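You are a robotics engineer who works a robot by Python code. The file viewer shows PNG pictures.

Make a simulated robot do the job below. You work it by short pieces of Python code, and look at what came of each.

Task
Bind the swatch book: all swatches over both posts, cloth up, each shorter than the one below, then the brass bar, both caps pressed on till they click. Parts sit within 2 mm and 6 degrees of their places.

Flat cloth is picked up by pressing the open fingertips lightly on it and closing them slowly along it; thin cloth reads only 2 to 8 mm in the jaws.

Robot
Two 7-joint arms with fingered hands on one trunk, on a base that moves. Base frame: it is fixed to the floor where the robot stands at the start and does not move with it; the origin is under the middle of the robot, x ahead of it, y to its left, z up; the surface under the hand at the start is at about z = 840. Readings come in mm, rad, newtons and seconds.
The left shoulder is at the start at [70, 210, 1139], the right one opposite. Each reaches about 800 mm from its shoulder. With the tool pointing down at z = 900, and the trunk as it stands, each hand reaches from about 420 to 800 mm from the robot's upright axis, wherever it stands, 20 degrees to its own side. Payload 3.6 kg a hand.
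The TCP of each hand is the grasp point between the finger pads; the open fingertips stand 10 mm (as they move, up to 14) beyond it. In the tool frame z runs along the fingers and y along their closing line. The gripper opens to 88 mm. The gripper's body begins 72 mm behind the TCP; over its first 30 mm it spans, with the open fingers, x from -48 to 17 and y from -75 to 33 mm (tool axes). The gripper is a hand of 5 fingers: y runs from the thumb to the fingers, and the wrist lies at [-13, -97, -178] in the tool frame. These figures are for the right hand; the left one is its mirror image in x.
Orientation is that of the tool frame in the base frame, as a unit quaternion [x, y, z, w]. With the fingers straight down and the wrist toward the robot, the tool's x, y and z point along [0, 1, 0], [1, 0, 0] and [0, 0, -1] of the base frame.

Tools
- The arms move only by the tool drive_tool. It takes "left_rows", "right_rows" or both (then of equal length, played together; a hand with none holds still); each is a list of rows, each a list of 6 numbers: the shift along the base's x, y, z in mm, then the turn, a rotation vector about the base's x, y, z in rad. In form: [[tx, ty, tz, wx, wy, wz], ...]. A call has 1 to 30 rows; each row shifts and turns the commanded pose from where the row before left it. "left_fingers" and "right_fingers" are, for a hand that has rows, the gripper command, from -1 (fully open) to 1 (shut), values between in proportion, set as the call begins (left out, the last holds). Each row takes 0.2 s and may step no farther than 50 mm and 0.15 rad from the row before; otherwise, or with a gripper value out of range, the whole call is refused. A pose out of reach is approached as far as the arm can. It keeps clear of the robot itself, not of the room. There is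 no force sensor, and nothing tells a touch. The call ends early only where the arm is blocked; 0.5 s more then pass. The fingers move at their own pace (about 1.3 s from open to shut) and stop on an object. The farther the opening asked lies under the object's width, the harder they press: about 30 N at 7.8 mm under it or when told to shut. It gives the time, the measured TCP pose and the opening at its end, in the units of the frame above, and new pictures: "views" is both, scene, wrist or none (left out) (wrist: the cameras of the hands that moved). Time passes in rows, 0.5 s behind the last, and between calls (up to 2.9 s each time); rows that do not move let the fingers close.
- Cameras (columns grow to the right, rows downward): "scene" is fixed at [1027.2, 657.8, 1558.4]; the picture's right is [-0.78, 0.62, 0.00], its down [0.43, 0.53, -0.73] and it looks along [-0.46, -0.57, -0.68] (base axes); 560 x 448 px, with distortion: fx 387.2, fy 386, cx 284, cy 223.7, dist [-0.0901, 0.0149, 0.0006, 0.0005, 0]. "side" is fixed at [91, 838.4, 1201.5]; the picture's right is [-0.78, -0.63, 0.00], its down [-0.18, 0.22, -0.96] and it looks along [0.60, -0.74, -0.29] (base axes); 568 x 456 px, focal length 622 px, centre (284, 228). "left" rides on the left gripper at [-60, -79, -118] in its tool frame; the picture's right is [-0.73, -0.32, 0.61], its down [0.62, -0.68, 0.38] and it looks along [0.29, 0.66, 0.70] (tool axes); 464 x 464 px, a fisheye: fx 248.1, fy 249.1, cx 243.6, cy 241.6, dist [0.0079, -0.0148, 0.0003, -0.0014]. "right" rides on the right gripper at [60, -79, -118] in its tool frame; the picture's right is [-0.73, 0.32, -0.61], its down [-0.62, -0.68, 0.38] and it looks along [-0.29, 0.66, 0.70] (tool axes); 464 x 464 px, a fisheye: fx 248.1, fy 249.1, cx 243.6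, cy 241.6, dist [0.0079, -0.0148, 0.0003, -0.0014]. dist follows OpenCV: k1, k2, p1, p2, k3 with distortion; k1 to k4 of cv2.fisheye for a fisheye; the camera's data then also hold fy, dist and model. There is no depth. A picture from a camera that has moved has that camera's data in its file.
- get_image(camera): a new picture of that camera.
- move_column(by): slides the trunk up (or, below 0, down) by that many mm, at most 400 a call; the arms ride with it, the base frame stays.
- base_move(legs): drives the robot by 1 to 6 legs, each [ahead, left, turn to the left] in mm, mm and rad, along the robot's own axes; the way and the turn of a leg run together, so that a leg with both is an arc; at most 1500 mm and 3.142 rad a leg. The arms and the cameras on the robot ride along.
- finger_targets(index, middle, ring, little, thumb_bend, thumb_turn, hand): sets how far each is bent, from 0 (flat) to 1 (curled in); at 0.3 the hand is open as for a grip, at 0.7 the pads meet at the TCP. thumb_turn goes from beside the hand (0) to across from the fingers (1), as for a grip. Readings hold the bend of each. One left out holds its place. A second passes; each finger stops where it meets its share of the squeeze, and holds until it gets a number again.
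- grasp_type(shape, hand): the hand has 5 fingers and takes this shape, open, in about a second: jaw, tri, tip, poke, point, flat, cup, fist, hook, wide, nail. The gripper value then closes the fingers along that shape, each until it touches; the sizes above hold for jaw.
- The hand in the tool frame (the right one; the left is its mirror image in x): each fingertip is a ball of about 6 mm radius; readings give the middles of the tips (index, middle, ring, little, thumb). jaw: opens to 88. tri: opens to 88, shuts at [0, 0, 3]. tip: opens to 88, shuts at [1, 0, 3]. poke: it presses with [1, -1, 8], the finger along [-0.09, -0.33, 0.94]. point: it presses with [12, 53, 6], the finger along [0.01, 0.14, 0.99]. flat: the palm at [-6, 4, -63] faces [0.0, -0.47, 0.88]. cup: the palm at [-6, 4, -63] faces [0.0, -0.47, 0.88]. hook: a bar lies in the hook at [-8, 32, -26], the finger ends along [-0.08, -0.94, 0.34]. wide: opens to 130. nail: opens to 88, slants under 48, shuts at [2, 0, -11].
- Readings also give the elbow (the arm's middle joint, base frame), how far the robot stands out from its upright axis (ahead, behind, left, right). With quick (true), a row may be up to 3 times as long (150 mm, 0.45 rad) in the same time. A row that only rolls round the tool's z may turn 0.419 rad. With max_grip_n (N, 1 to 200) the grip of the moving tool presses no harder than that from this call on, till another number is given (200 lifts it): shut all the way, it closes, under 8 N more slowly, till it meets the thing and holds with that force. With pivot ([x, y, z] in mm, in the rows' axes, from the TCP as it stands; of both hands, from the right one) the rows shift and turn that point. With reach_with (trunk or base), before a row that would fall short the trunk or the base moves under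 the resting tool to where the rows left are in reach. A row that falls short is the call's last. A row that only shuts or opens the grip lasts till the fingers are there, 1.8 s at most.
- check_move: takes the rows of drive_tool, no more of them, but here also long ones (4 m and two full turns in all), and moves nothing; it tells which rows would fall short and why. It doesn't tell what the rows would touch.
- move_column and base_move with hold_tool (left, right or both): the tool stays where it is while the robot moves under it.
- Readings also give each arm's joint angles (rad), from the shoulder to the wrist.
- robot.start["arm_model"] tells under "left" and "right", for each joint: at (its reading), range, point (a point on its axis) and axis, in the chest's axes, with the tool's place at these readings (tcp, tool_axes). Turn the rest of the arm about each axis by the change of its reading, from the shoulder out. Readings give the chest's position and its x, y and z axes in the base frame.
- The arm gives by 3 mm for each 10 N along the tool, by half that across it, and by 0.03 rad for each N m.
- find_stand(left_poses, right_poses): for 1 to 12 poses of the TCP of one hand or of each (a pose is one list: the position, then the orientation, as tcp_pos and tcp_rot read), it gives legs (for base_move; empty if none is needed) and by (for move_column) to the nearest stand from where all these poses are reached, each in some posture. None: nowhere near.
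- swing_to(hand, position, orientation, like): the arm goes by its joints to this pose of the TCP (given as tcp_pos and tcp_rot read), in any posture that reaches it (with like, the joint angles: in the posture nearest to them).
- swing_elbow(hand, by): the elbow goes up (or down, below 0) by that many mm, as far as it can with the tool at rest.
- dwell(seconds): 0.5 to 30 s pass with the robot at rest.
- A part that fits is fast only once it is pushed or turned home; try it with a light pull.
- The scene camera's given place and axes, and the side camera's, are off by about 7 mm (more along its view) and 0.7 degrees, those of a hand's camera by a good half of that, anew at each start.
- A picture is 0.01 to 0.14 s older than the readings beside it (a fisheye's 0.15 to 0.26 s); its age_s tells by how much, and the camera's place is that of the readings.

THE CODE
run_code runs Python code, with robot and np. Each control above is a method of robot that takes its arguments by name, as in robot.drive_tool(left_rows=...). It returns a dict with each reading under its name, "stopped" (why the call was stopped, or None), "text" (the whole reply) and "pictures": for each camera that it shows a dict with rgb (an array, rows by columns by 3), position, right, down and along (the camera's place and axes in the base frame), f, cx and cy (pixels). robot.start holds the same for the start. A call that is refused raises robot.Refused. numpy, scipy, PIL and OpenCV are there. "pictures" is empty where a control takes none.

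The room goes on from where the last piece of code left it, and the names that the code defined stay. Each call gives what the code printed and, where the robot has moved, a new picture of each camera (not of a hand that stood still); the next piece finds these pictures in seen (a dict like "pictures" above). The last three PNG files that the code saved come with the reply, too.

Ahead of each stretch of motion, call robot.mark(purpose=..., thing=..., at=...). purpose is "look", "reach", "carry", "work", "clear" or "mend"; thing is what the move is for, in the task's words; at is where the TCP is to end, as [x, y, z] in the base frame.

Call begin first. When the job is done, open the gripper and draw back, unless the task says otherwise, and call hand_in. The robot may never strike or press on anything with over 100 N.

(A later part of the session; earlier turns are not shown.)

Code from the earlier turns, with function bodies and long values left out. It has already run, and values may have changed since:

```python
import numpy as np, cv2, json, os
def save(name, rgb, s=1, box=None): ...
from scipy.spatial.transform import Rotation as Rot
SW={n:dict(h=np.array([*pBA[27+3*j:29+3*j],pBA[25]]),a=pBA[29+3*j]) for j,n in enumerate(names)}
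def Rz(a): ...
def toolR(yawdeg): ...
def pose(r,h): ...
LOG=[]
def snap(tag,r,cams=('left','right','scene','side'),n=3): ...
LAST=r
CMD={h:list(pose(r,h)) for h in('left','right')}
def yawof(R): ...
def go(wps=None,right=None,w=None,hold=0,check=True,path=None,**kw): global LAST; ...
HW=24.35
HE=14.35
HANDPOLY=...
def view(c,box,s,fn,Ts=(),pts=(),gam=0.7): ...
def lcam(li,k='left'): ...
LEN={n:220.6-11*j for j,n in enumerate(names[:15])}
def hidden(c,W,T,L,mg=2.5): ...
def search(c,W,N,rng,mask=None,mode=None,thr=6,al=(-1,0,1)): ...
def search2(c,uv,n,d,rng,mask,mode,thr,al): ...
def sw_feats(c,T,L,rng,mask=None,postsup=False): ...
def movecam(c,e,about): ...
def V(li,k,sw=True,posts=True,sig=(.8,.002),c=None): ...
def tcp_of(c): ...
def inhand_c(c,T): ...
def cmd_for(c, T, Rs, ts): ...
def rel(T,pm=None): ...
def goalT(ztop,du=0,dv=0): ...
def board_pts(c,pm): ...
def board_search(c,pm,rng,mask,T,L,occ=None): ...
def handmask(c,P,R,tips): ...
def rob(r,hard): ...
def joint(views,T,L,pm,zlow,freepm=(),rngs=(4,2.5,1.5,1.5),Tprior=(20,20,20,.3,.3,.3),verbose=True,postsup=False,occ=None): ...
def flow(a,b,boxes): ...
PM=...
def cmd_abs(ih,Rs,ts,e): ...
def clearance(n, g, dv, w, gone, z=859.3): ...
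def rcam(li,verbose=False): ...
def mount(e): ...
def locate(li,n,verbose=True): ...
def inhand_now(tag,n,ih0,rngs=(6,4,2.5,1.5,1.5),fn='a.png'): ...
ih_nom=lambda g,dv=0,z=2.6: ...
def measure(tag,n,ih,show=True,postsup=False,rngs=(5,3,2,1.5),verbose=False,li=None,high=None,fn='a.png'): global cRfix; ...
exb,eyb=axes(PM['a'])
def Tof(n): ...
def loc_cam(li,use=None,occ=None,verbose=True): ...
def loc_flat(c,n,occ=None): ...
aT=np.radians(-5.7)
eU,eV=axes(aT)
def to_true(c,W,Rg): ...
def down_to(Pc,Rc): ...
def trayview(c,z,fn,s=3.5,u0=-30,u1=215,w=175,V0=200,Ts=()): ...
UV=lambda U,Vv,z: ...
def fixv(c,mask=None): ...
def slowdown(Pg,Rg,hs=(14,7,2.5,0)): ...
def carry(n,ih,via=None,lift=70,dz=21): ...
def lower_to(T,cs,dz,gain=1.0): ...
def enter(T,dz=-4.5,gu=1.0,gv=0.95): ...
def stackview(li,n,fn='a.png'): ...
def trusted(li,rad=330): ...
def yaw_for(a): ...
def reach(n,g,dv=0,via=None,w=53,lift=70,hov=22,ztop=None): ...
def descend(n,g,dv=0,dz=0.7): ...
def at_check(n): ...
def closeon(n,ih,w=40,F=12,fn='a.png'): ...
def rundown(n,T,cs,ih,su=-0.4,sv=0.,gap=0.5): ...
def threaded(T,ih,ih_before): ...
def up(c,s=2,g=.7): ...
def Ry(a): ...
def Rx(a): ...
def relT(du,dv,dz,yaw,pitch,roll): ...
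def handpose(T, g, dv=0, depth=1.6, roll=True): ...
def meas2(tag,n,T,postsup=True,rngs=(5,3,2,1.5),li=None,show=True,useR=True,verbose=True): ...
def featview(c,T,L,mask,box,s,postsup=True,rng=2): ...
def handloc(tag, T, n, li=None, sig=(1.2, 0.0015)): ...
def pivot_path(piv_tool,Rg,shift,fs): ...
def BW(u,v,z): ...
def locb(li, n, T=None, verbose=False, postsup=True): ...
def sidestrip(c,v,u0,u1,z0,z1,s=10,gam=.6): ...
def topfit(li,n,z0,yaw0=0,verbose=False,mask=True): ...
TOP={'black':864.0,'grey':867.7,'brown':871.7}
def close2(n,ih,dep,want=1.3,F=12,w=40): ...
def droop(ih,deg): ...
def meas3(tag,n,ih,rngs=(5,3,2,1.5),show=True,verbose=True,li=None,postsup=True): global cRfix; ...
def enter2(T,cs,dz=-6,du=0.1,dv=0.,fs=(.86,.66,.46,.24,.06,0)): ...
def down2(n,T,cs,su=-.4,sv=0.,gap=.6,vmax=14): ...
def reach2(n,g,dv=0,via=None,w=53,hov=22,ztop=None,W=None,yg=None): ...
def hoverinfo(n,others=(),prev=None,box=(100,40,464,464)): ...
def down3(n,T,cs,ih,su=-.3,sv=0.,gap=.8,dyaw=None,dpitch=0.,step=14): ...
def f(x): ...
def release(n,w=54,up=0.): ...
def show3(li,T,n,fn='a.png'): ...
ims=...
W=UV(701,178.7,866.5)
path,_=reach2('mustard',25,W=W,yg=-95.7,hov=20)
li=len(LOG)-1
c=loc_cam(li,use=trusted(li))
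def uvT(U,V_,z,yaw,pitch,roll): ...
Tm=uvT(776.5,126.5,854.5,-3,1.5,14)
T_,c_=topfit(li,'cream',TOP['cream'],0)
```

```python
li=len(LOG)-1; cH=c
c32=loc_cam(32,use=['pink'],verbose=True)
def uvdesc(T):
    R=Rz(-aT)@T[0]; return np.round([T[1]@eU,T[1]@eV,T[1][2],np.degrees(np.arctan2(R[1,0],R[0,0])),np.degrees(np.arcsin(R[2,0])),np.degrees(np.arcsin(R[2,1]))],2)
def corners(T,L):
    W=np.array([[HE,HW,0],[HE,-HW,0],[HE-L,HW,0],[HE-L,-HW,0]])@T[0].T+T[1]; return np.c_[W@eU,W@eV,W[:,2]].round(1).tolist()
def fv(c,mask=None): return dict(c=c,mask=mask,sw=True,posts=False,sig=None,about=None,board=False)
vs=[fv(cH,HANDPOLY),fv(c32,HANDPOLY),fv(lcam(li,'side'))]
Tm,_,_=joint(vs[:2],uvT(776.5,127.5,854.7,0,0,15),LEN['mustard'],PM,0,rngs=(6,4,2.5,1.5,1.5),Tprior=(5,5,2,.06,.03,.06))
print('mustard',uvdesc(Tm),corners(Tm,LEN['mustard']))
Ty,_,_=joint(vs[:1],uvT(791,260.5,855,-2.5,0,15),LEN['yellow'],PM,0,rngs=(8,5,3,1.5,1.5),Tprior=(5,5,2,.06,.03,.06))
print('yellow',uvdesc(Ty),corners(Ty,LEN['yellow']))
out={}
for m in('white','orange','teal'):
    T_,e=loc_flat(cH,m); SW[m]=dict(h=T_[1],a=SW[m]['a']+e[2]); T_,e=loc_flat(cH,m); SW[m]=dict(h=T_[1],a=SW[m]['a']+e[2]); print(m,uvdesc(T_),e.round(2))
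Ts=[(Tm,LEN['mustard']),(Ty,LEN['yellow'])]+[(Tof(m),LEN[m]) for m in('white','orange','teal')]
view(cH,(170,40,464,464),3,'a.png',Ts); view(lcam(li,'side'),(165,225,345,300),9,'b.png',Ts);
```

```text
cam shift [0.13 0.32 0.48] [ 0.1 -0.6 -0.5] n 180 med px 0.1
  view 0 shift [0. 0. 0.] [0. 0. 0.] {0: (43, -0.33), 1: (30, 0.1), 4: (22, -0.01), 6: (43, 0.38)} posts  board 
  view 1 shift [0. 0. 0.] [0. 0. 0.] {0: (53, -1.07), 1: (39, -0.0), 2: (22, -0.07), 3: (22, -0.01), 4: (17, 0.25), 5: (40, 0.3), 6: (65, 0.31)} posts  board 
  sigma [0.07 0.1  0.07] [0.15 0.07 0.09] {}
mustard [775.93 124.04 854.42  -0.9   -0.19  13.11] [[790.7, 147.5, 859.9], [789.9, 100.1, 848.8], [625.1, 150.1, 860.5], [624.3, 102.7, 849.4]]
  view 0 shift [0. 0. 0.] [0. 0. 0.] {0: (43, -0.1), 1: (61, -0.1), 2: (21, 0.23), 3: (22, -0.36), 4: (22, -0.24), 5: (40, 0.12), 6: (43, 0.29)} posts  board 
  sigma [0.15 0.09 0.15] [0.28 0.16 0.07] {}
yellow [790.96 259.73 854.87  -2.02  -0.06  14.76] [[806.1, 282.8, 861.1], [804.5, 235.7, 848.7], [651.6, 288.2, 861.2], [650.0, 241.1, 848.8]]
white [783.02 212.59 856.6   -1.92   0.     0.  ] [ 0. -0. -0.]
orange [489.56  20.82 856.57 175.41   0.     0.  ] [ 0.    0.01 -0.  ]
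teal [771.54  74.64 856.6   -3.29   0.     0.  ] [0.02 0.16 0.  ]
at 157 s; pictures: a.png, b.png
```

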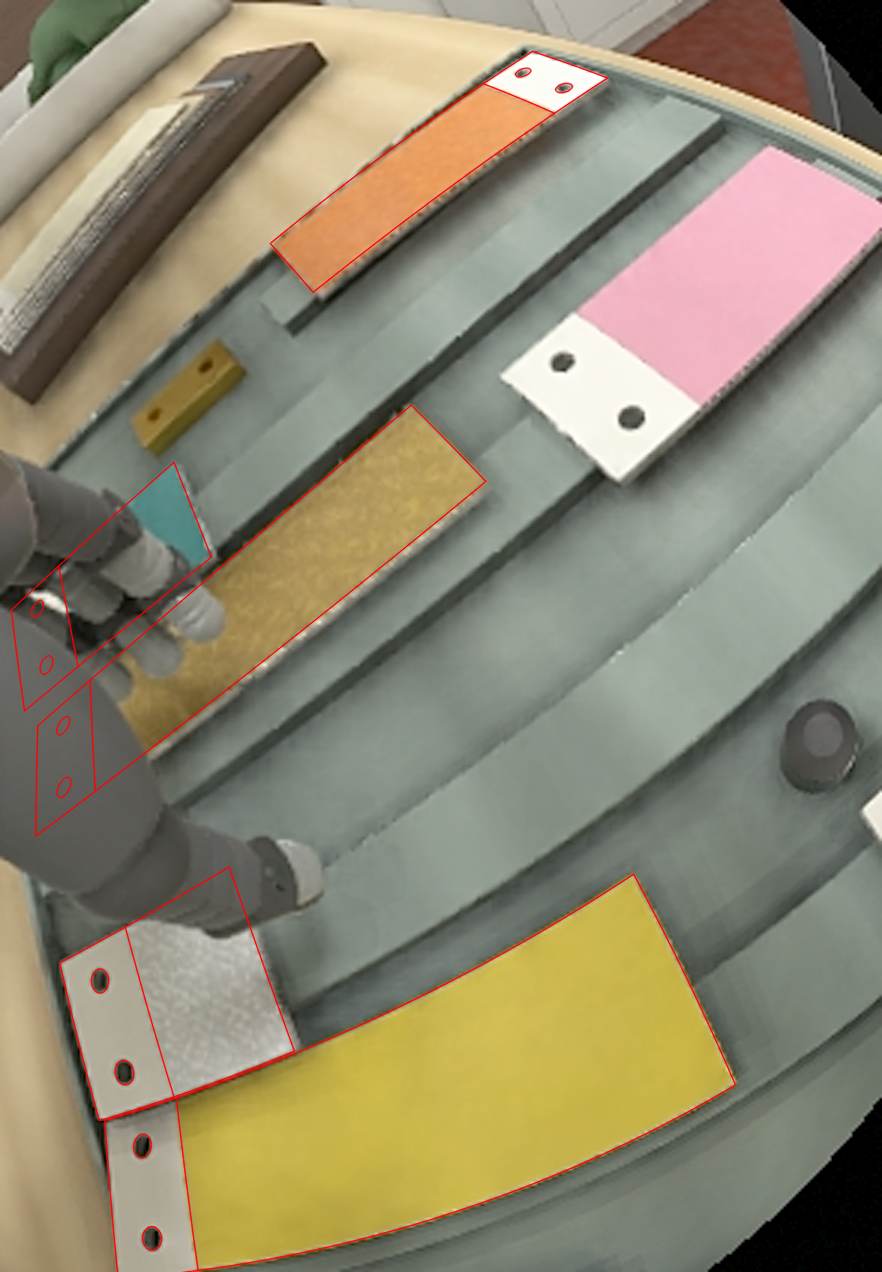

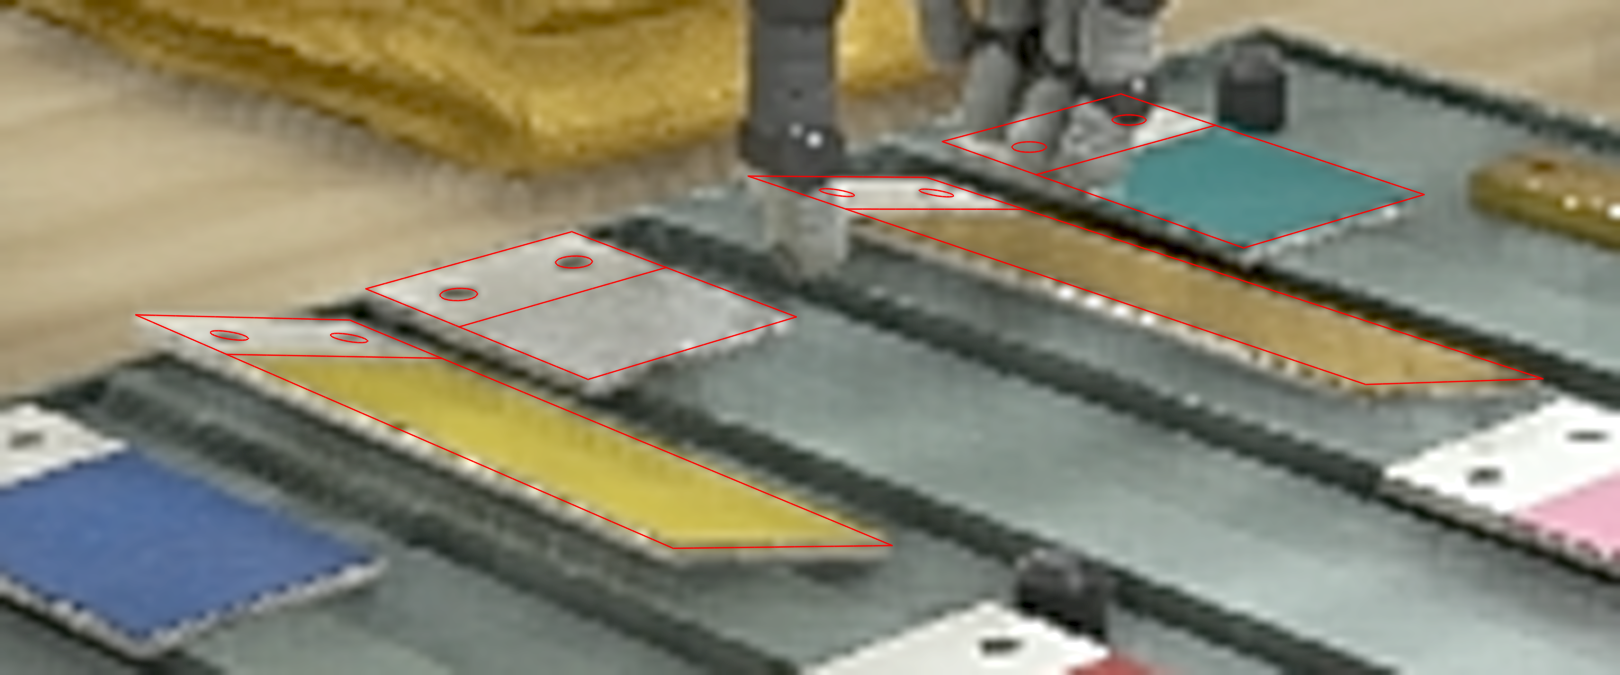

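```python
print(LAST['left_fingertips'])
Pc,Rc=to_true(cH,UV(701,175.6,865.0),toolR(-95.7)); h=CMD['left'][0][2]-Pc[2]
r=go(path=[(Pc+[0,0,h*f],Rc) for f in (.72,.42,.2,.07,0)])
snap('press_mustard',LAST,('left','side')); li=len(LOG)-1; c=loc_cam(li,use=trusted(li)); P,R=tcp_of(c); print('hand UVz',np.round([P@eU,P@eV,P[2]],2),LAST['left_fingertips'])
T,_,_=joint([fv(c,HANDPOLY)],uvT(776,124.5,856.6,-.9,0,1),LEN['mustard'],PM,0,rngs=(6,4,2.5,1.5),Tprior=(2,3,2,.1,.005,.03)); print(uvdesc(T))
view(c,(170,40,464,464),3,'a.png',[(T,LEN['mustard']),(Tof('teal'),LEN['teal'])]); view(lcam(li,'side'),(165,225,345,300),9,'b.png',[(T,LEN['mustard'])]);
```

```text
[[-5.1, 30.7, 2.7], [9.4, 32.7, 2.9], [23.7, 32.7, 0.1], [35.2, 34.6, -10.8], [-0.2, -33.1, 2.5]]
t=158.8 left pos [712.4 102.9 867.6] cmd [714.73 104.57 864.32] yaw -95.62/-95.84 zaxis [0.    0.002] w 51.7 stopped None
  cam shift [ 0.09  0.8  -0.51] [-0.2 -0.   0.2] n 118 med px 0.11
hand UVz [700.49 175.06 867.  ] [[-5.1, 30.7, 2.7], [9.3, 32.5, 3.0], [23.7, 32.7, 0.1], [35.2, 34.6, -10.8], [-0.2, -33.1, 2.5]]
  view 0 shift [0. 0. 0.] [0. 0. 0.] {0: (36, 0.09), 1: (28, -0.05), 4: (22, 0.01), 6: (37, -0.01)} posts  board 
  sigma [0.18 1.48 1.52] [0.78 0.22 0.23] {}
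[775.95 124.46 856.76  -0.94  -0.01   1.04]
at 159 s; pictures: scene, left, side, a.png, b.png
```

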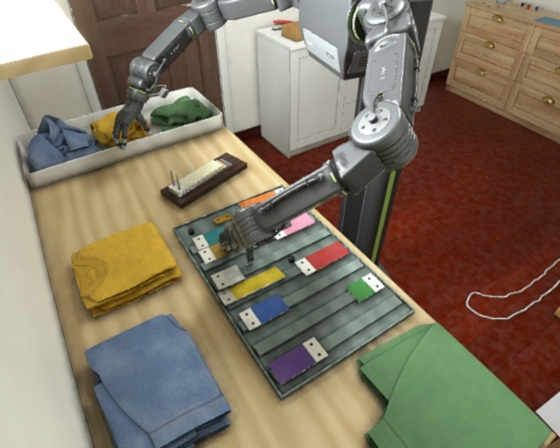

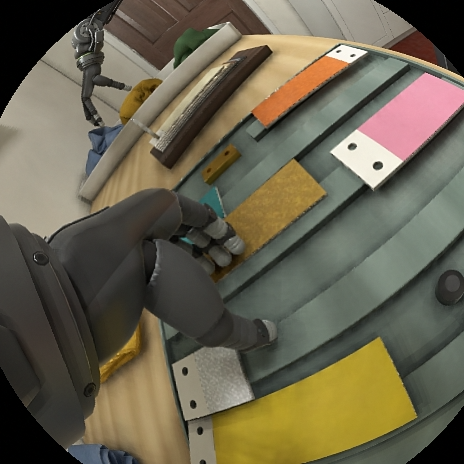

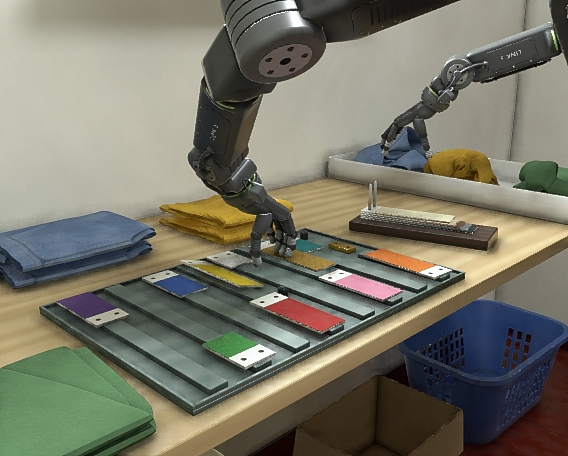

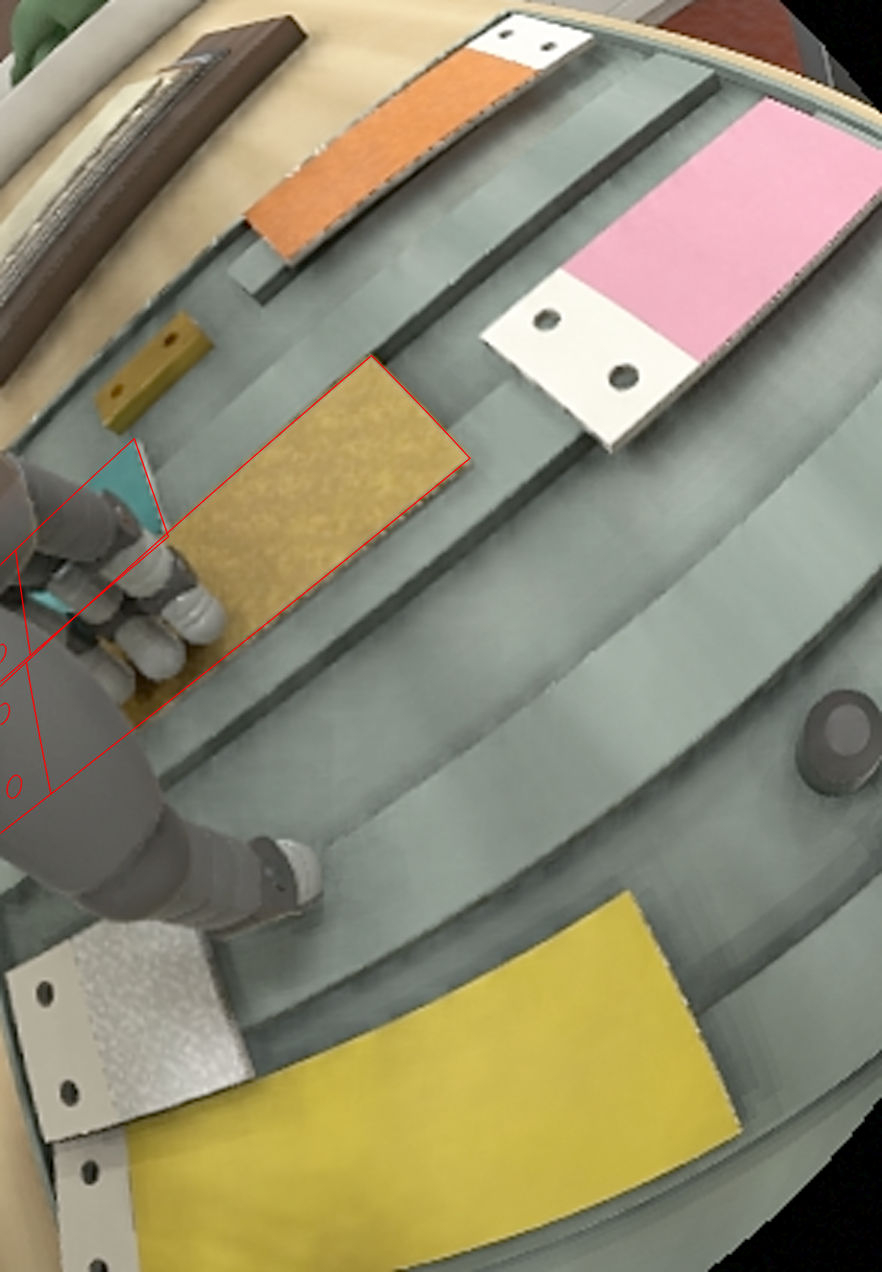

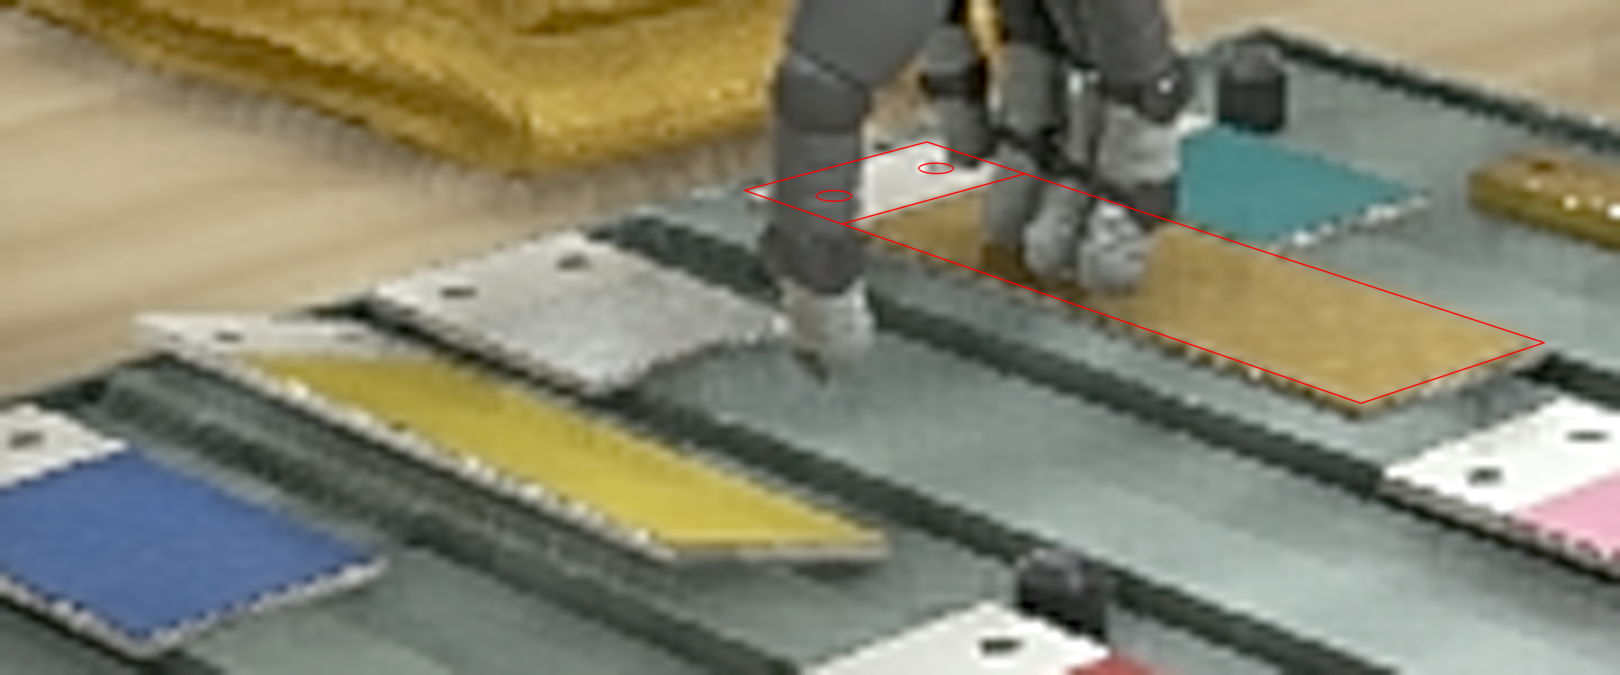

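```python
P0c,R0c=CMD['left']
r=go(path=[(P0c+19*eV*f,R0c) for f in (.12,.36,.64,.88,1)])
snap('drag_mustard',LAST,('left','side')); li=len(LOG)-1; c=loc_cam(li,use=trusted(li)); P,R=tcp_of(c); print('hand UVz',np.round([P@eU,P@eV,P[2]],2),LAST['left_fingertips'])
T,_,_=joint([fv(c,HANDPOLY)],uvT(776,141,856.6,-.9,0,0),LEN['mustard'],PM,0,rngs=(9,6,4,2.5,1.5),Tprior=(2,6,.3,.05,.005,.03)); print(uvdesc(T))
view(c,(170,40,464,464),3,'a.png',[(T,LEN['mustard']),(Tof('teal'),LEN['teal'])]); view(lcam(li,'side'),(165,225,345,300),9,'b.png',[(T,LEN['mustard'])]);
```

```text
t=160.3 left pos [716.7 122.  866.3] cmd [716.62 123.48 864.32] yaw -95.62/-95.84 zaxis [0.    0.002] w 51.7 stopped None
  cam shift [ 0.51 -0.27 -0.7 ] [-0.5 -0.2  0.7] n 129 med px 0.12
hand UVz [701.17 193.01 865.43] [[-5.1, 30.7, 2.7], [9.3, 32.6, 4.4], [23.7, 32.7, 0.1], [35.2, 34.6, -10.8], [-0.2, -33.1, 2.5]]
  view 0 shift [0. 0. 0.] [0. 0. 0.] {0: (18, 0.3), 1: (20, -0.18), 4: (22, 0.01), 6: (22, -1.69)} posts  board 
  sigma [0.11 0.71 0.3 ] [0.53 0.27 0.28] {}
[777.4  144.28 856.67   2.15  -0.42 -10.56]
at 160 s; pictures: scene, left, side, a.png, b.png
```

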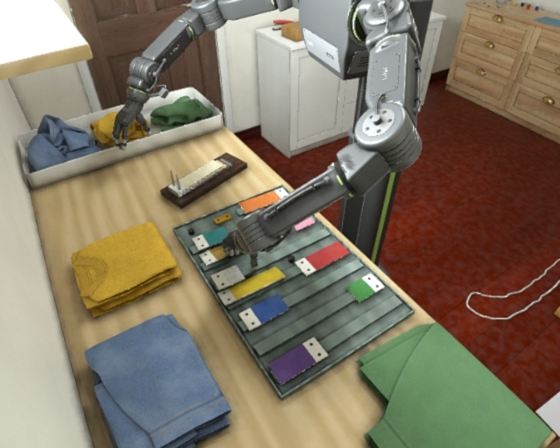

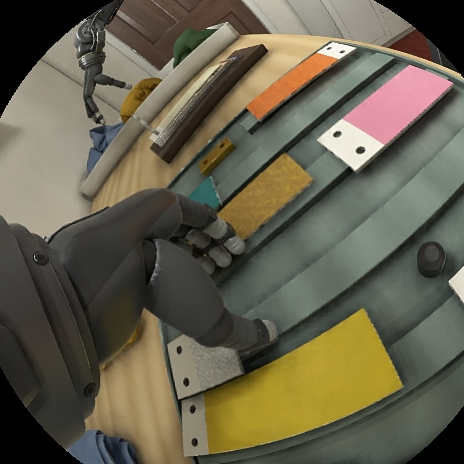

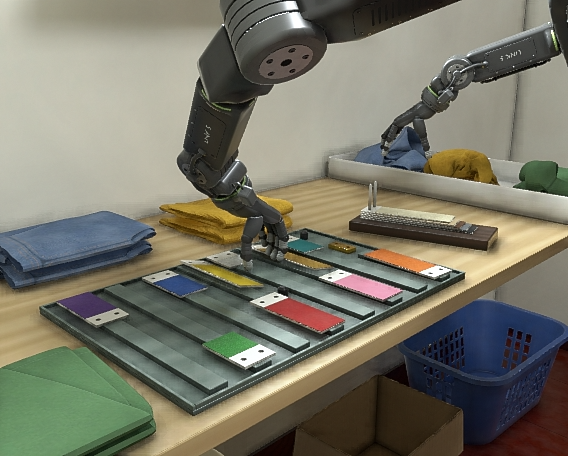

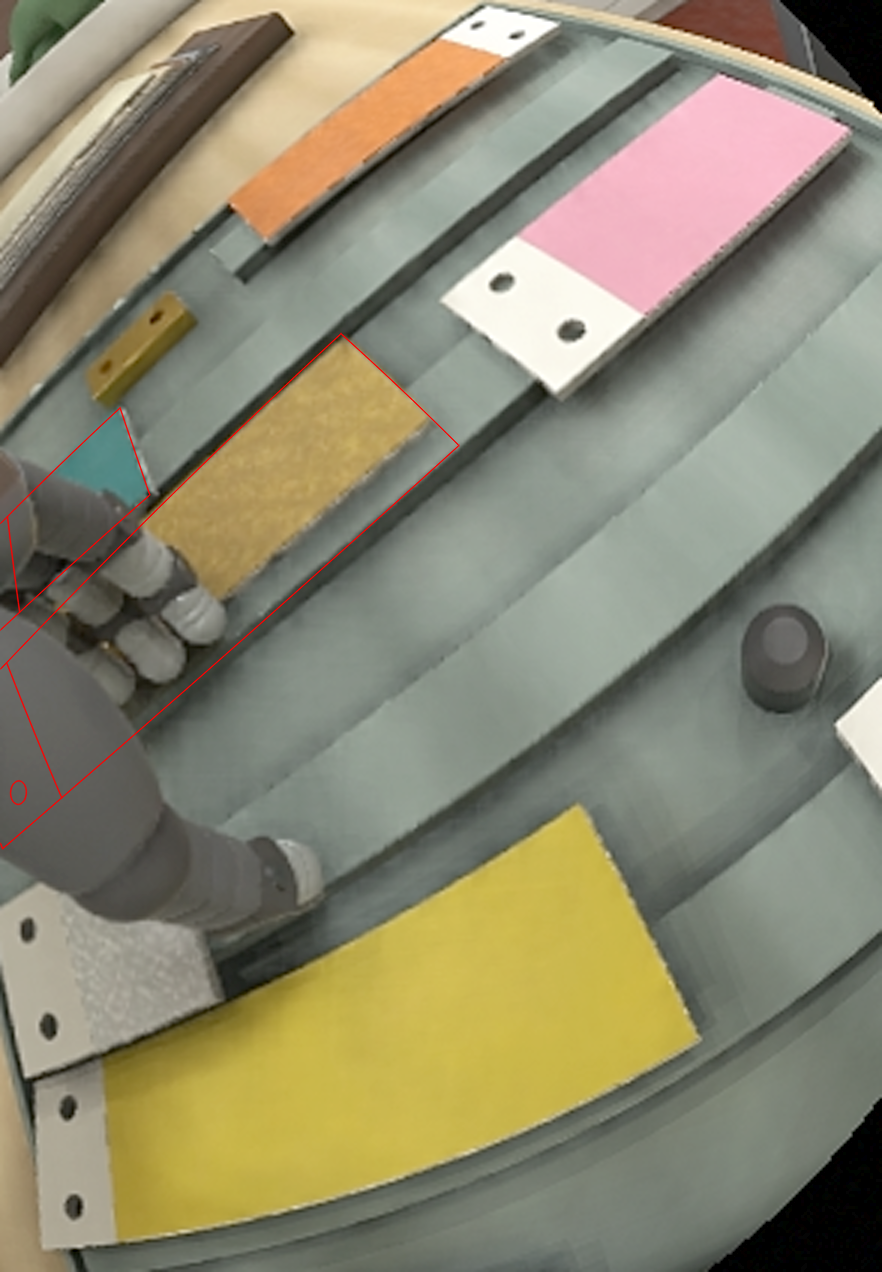

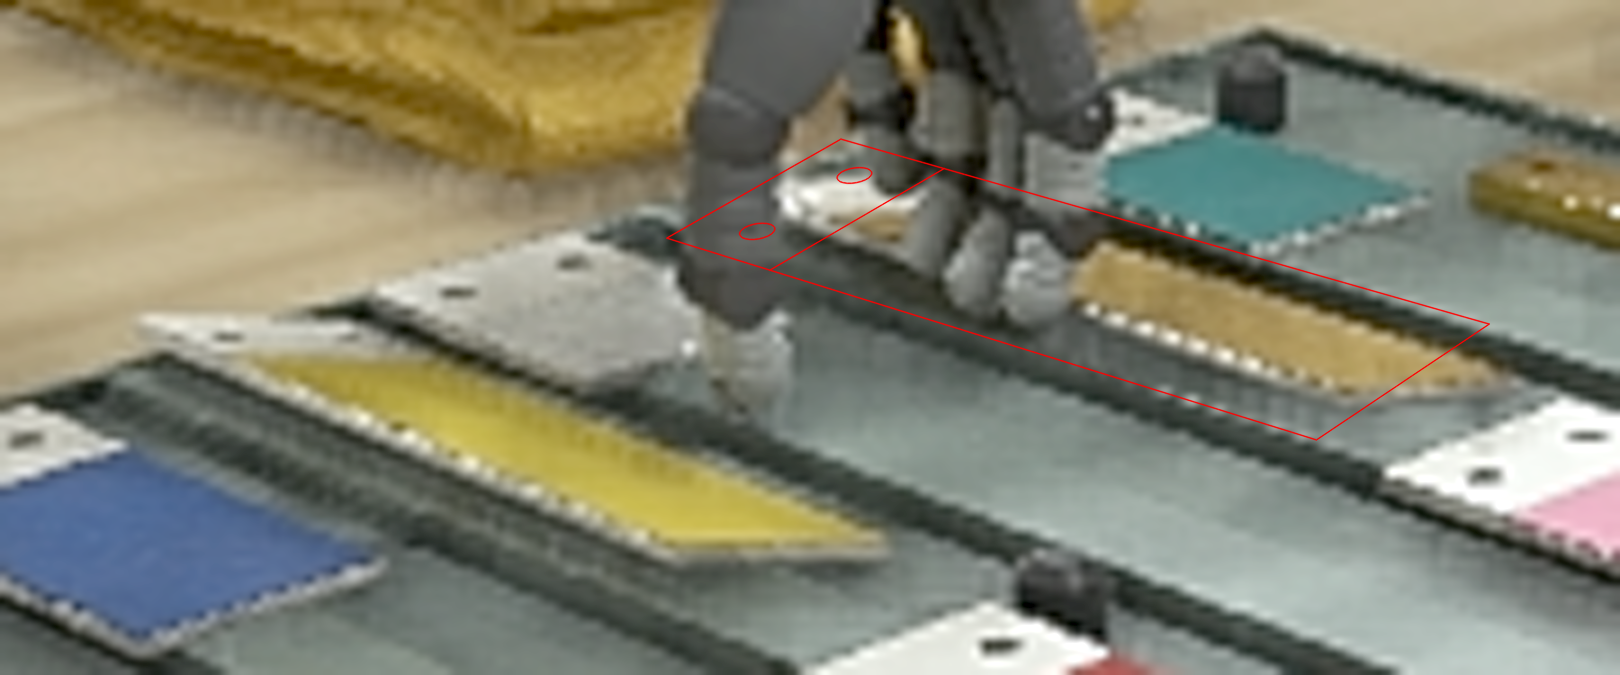

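```python
li=len(LOG)-1
Tm,_,_=joint([fv(c,HANDPOLY)],uvT(776,127,854.6,-.9,0,14),LEN['mustard'],PM,0,rngs=(6,4,2.5,1.5),Tprior=(2,6,.3,.05,.005,.05)); print(uvdesc(Tm),corners(Tm,LEN['mustard']))
print('teal',uvdesc(loc_flat(c,'teal')[0]),corners(loc_flat(c,'teal')[0],LEN['teal']))
view(c,(170,40,464,464),3,'a.png',[(Tm,LEN['mustard']),(Tof('teal'),LEN['teal'])]); view(lcam(li,'side'),(165,225,345,300),9,'b.png',[(Tm,LEN['mustard'])]);
trayview(c,853.3,'c.png',s=6,u0=-30,u1=130,w=110,V0=150,Ts=[]);
```

```text
view 0 shift [0. 0. 0.] [0. 0. 0.] {0: (21, -1.06), 1: (30, -0.01), 4: (22, 0.01), 6: (25, 0.5)} posts  board 
  sigma [0.11 0.81 0.3 ] [0.33 0.2  0.3 ] {}
[777.32 128.94 855.05   0.31   0.09   5.72] [[791.5, 153.2, 857.5], [791.8, 104.8, 852.6], [625.9, 152.4, 857.2], [626.2, 103.9, 852.4]]
teal [771.54  74.63 856.6   -2.58   0.     0.  ] [[787.0, 98.3, 856.6], [784.8, 49.7, 856.6], [698.5, 102.3, 856.6], [696.3, 53.6, 856.6]]
at 160 s; pictures: a.png, b.png, c.png
```

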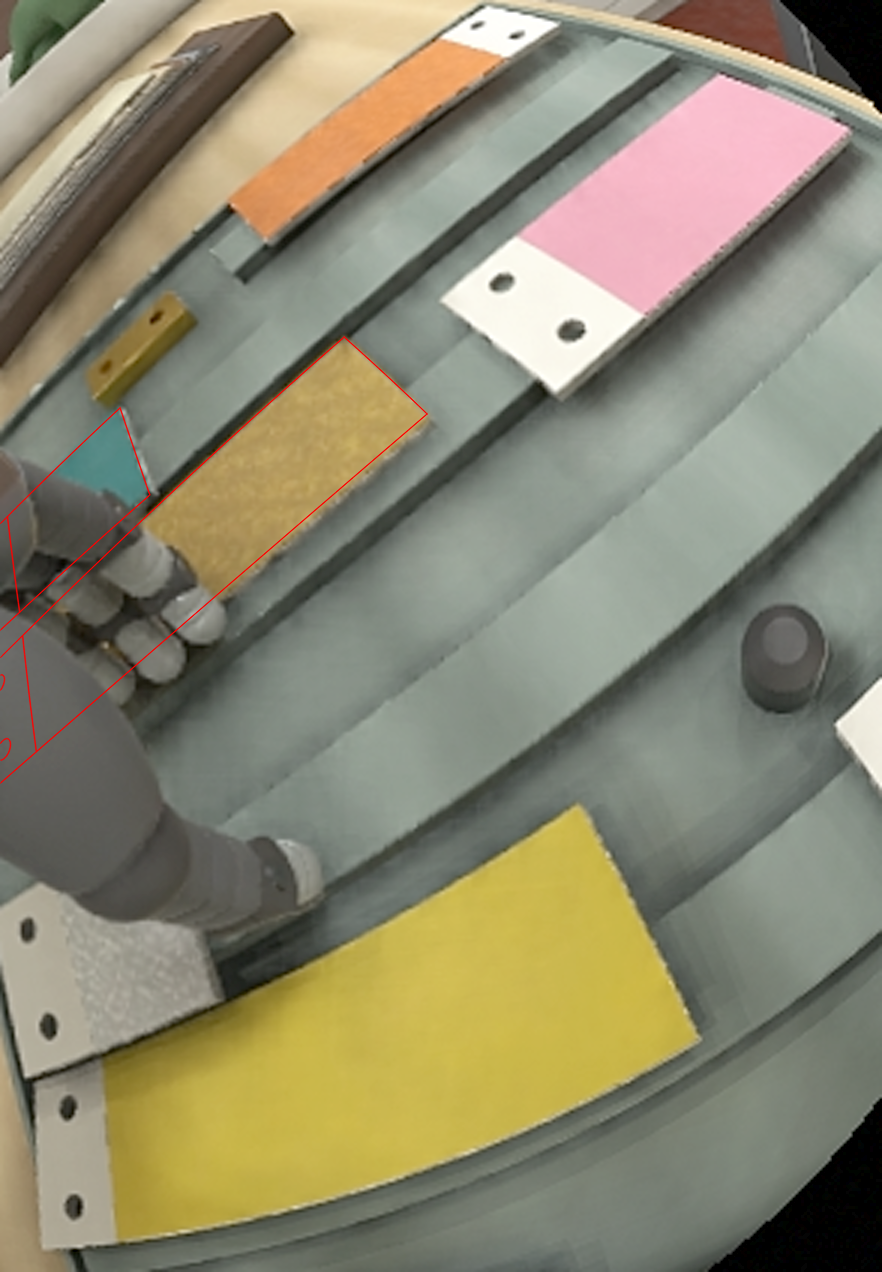

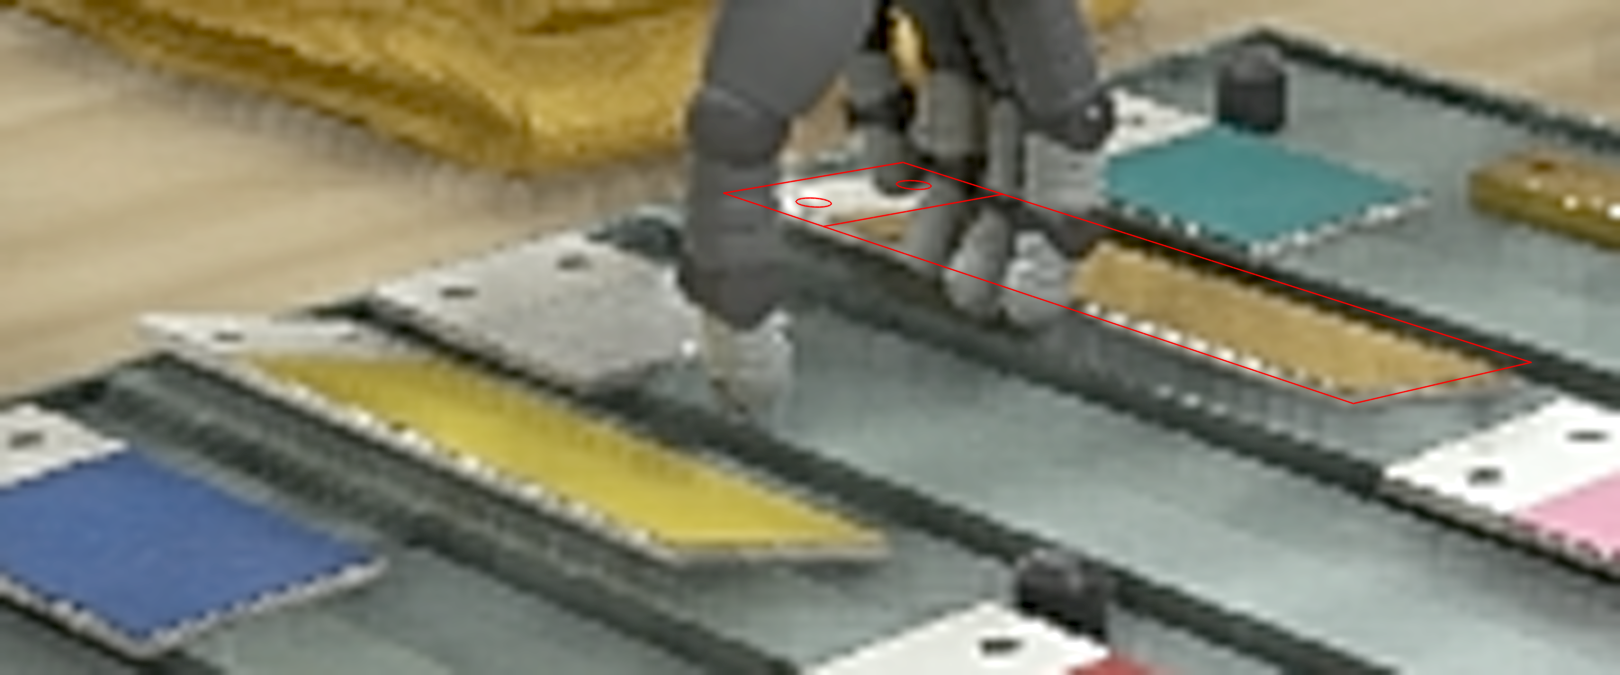

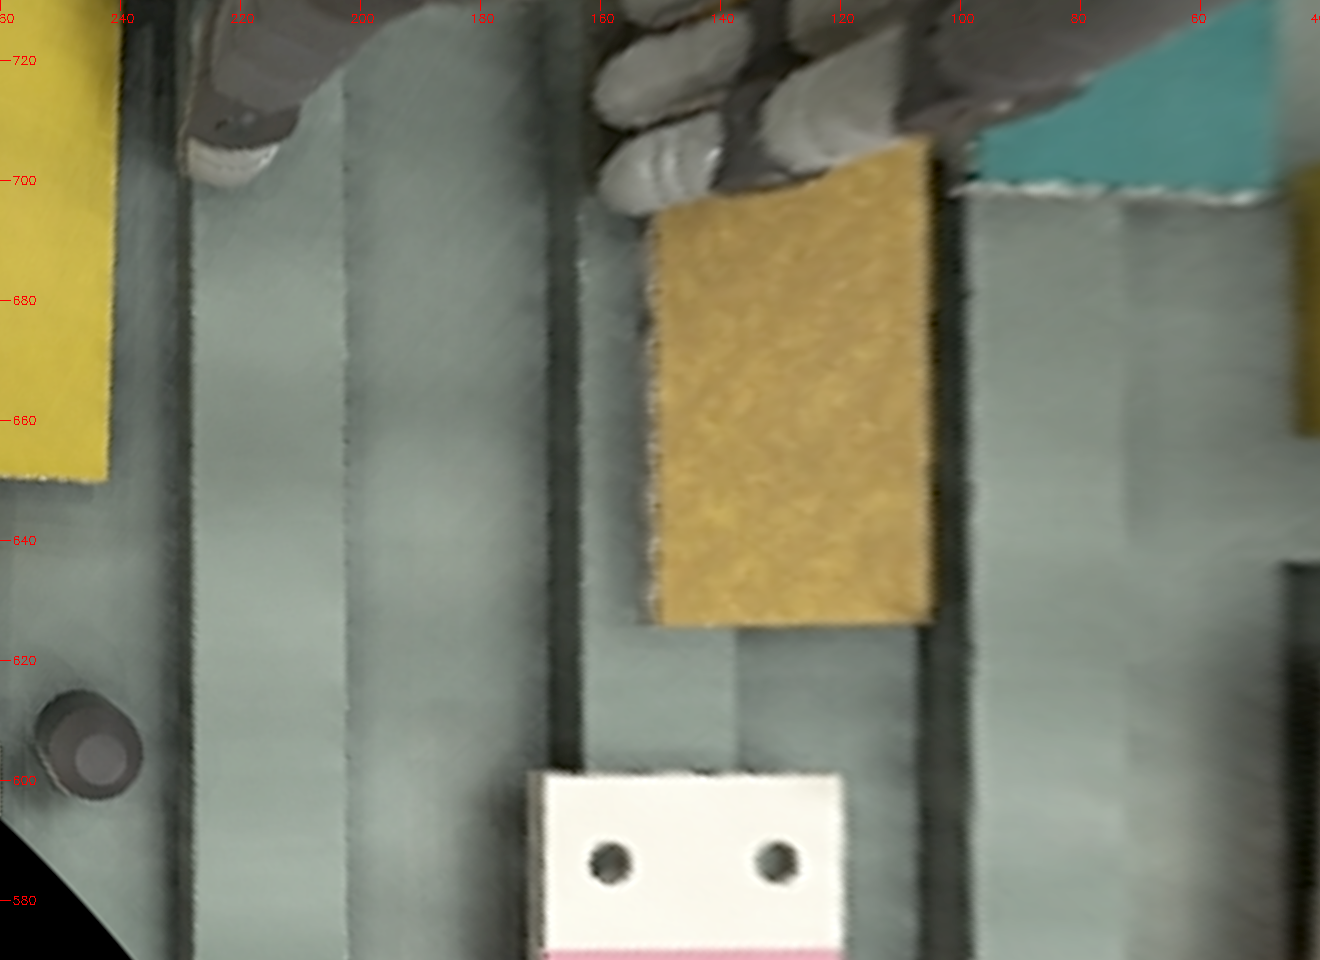

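```python
def rolled(deg,yaw=-95.7): return Rot.from_rotvec(np.radians(deg)*eU).as_matrix()@toolR(yaw)
Rf=rolled(2.6); print('thumb z',(Rf@[0,-24.6,0])[2])
P0c,R0c=CMD['left']
r=go([(P0c+[0,0,20],R0c),(UV(662,120,886),Rf),(UV(662,120,876),Rf)],w=36,vmax=26,rnd=10)
snap('hover_mustard2',LAST,('left','side')); li=len(LOG)-1; c=loc_cam(li,use=trusted(li)); P,R=tcp_of(c); print('hand UVz',np.round([P@eU,P@eV,P[2]],2),LAST['left_fingertips'])
def tipsUV(c,r=None):
    P,R=tcp_of(c); W=P+np.array((r or LAST)['left_fingertips'])@R.T; return np.c_[W@eU,W@eV,W[:,2]].round(1).tolist()
print(tipsUV(c))
Tm,_,_=joint([fv(c,HANDPOLY)],uvT(777,128.5,854.8,0,0,14),LEN['mustard'],PM,0,rngs=(6,4,2.5,1.5),Tprior=(1,6,.3,.02,.005,.02)); print(uvdesc(Tm),corners(Tm,LEN['mustard']))
view(c,(170,40,464,464),3,'a.png',[(Tm,LEN['mustard']),(Tof('teal'),LEN['teal'])]); view(lcam(li,'side'),(165,225,345,300),9,'b.png',[(Tm,LEN['mustard'])]);
```

```text
thumb z 1.1159295079796432
t=162.1 left pos [669.5  52.6 877.2] cmd [670.65  53.66 876.  ] yaw -95.62/-95.70 zaxis [0.002 0.044] w 35.4 stopped None
  cam shift [0.37 0.8  0.77] [0.3 0.3 0.1] n 132 med px 0.13
hand UVz [661.49 119.44 878.52] [[-5.6, 24.7, 3.0], [8.5, 23.6, 3.9], [23.5, 23.9, 0.2], [34.9, 25.8, -10.0], [0.4, -23.9, 1.9]]
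[[656.0, 94.9, 874.5], [670.1, 96.1, 873.6], [685.1, 95.6, 877.2], [696.5, 93.4, 887.3], [661.8, 143.4, 877.6]]
  view 0 shift [0. 0. 0.] [0. 0. 0.] {0: (48, -0.25), 1: (41, -0.01), 2: (22, -0.07), 3: (22, -0.3), 4: (22, -1.0), 5: (40, 0.14), 6: (65, 0.15)} posts  board 
  sigma [0.21 0.14 0.15] [0.18 0.13 0.12] {}
[777.84 130.02 855.75   0.3    0.38  15.62] [[792.0, 153.5, 862.4], [792.4, 106.6, 849.3], [626.4, 152.7, 861.3], [626.8, 105.8, 848.2]]
at 162 s; pictures: scene, left, side, a.png, b.png
```

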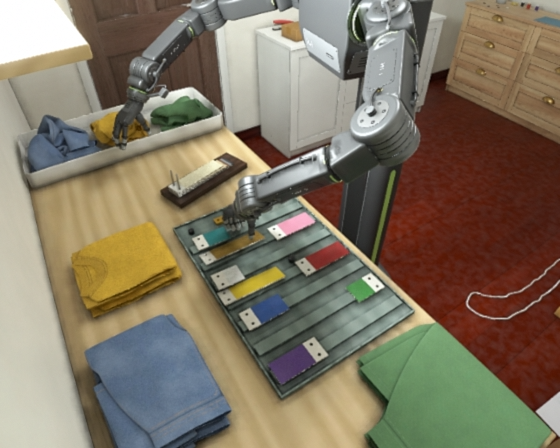

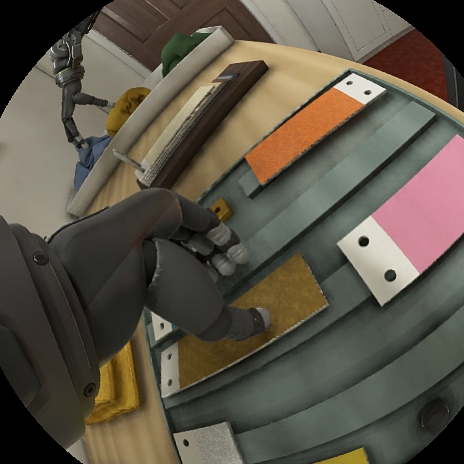

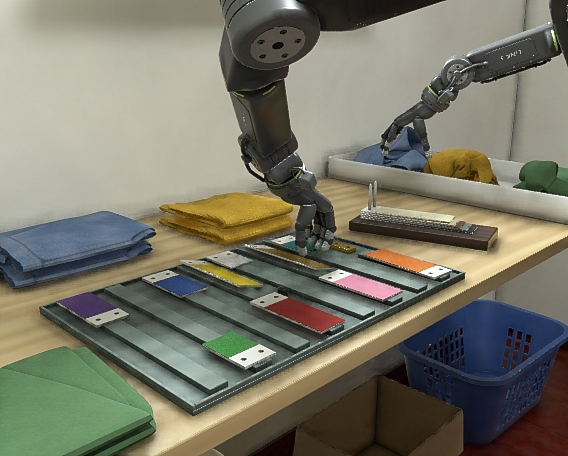

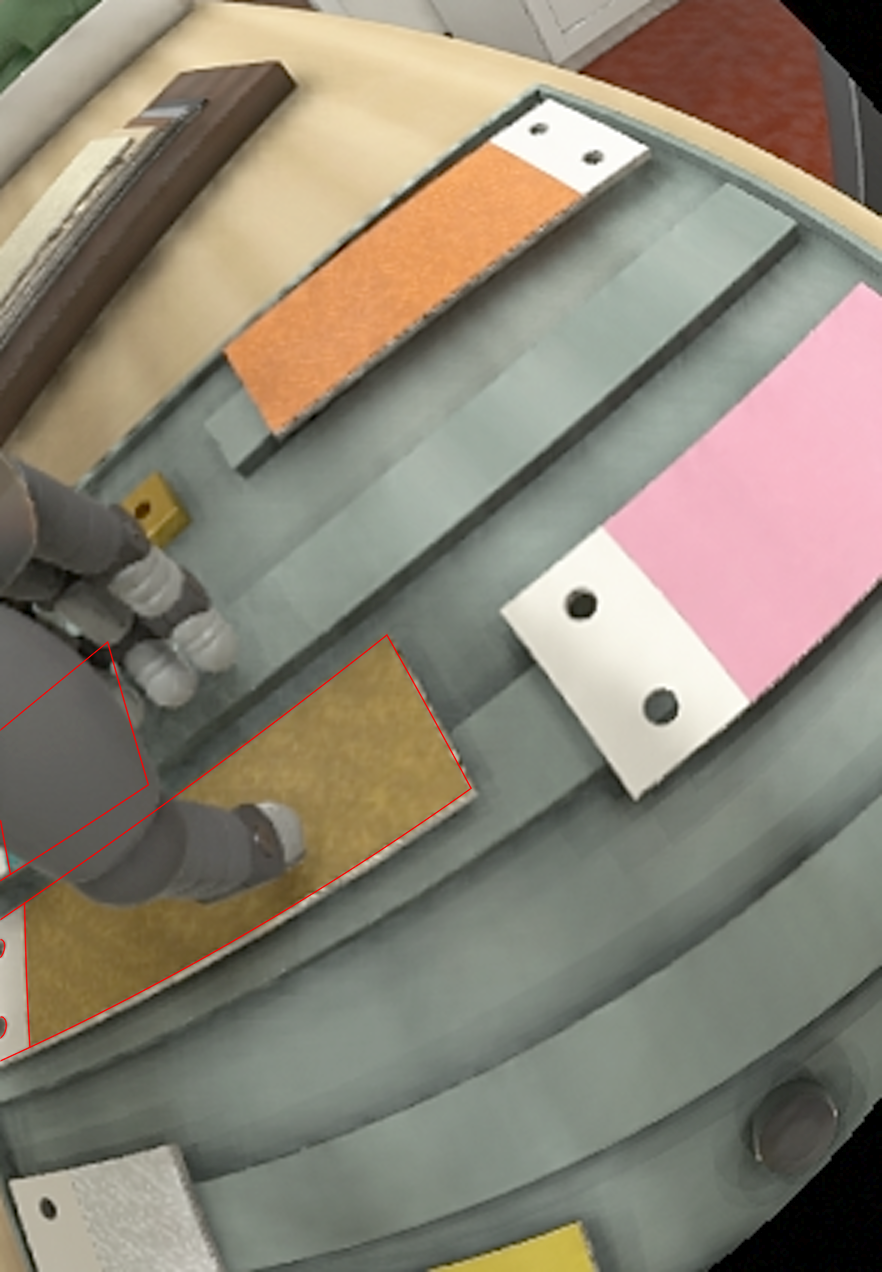

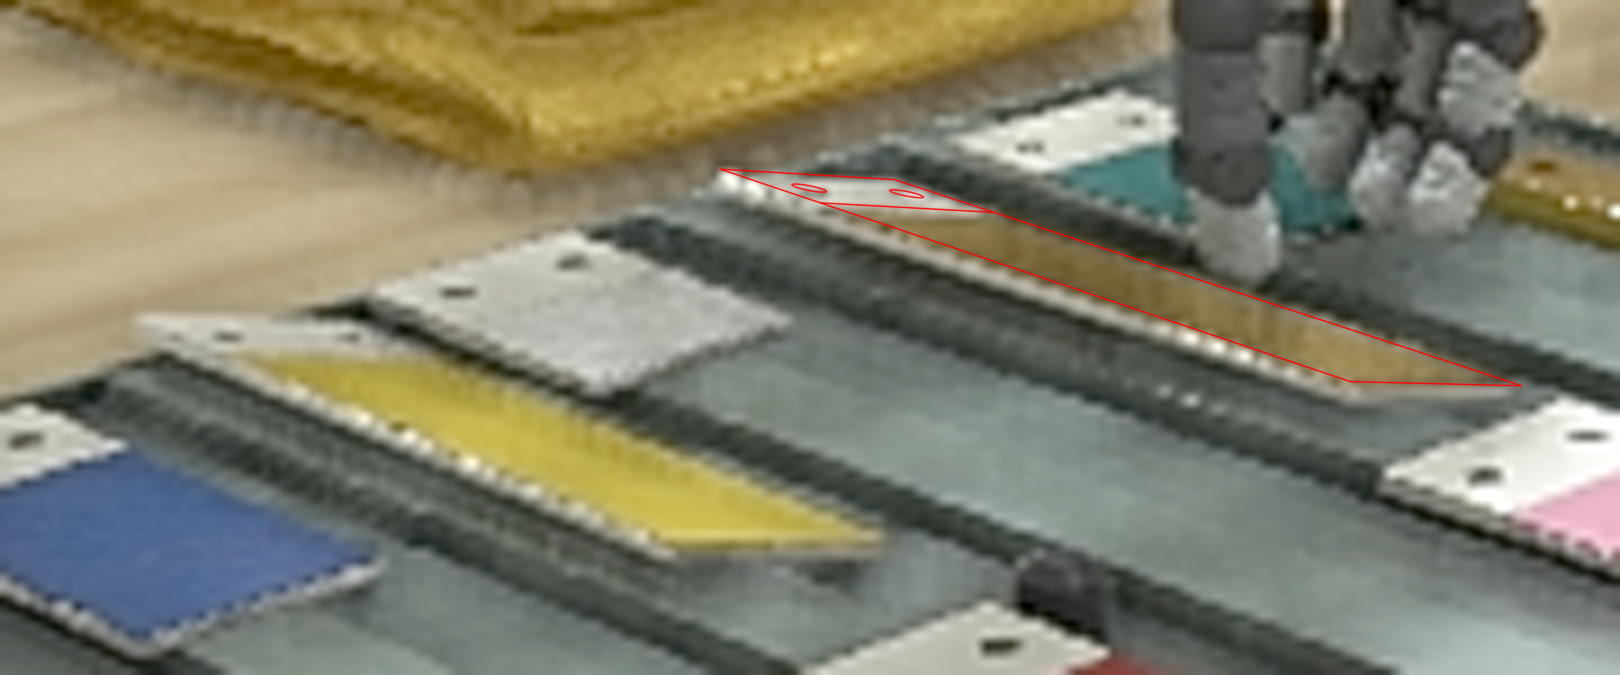

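```python
Pc,Rc=to_true(c,UV(662,121.8,863.9),Rf); h=CMD['left'][0][2]-Pc[2]
r=go(path=[(Pc+[0,0,h*f],Rc) for f in (.66,.34,.12,0)])
def mcheck(tag,n,T0,prior=(1,6,.3,.02,.005,.05),use=None,rngs=(7,4,2.5,1.5),sbox=(165,225,345,300)):
    snap(tag,LAST,('left','side')); li=len(LOG)-1; c=loc_cam(li,use=use or trusted(li)); P,R=tcp_of(c); print('hand UVz',np.round([P@eU,P@eV,P[2]],2),tipsUV(c))
    T,_,_=joint([fv(c,HANDPOLY)],T0,LEN[n],PM,0,rngs=rngs,Tprior=prior); print(uvdesc(T),corners(T,LEN[n]))
    view(c,(120,100,464,464),3,'a.png',[(T,LEN[n])]); view(lcam(li,'side'),sbox,9,'b.png',[(T,LEN[n])]); return c,T
c,Tm=mcheck('press_mustard2','mustard',uvT(777.8,130.5,856.6,.3,0,1))
```

```text
t=163.3 left pos [672.5  53.6 864.8] cmd [671.39  55.95 861.38] yaw -95.62/-95.87 zaxis [0.006 0.052] w 36.8 stopped None
  cam shift [0.03 0.74 0.03] [-0.   0.2  0.1] n 110 med px 0.11
hand UVz [663.09 120.93 865.85] [[657.6, 96.4, 861.5], [671.7, 97.6, 860.7], [686.7, 97.2, 864.3], [698.1, 94.8, 874.4], [662.1, 145.3, 865.6]]
  view 0 shift [0. 0. 0.] [0. 0. 0.] {0: (42, -0.58), 1: (39, 0.05), 2: (22, 0.08), 3: (22, -0.27), 4: (22, -0.85), 5: (40, 0.13), 6: (52, 0.54)} posts  board 
  sigma [0.19 0.11 0.15] [0.22 0.14 0.09] {}
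[777.76 130.42 856.8    0.27   0.18   0.64] [[792.0, 154.8, 857.1], [792.2, 106.1, 856.6], [626.4, 154.0, 856.6], [626.6, 105.4, 856.0]]
at 163 s; pictures: scene, left, side, a.png, b.png
```

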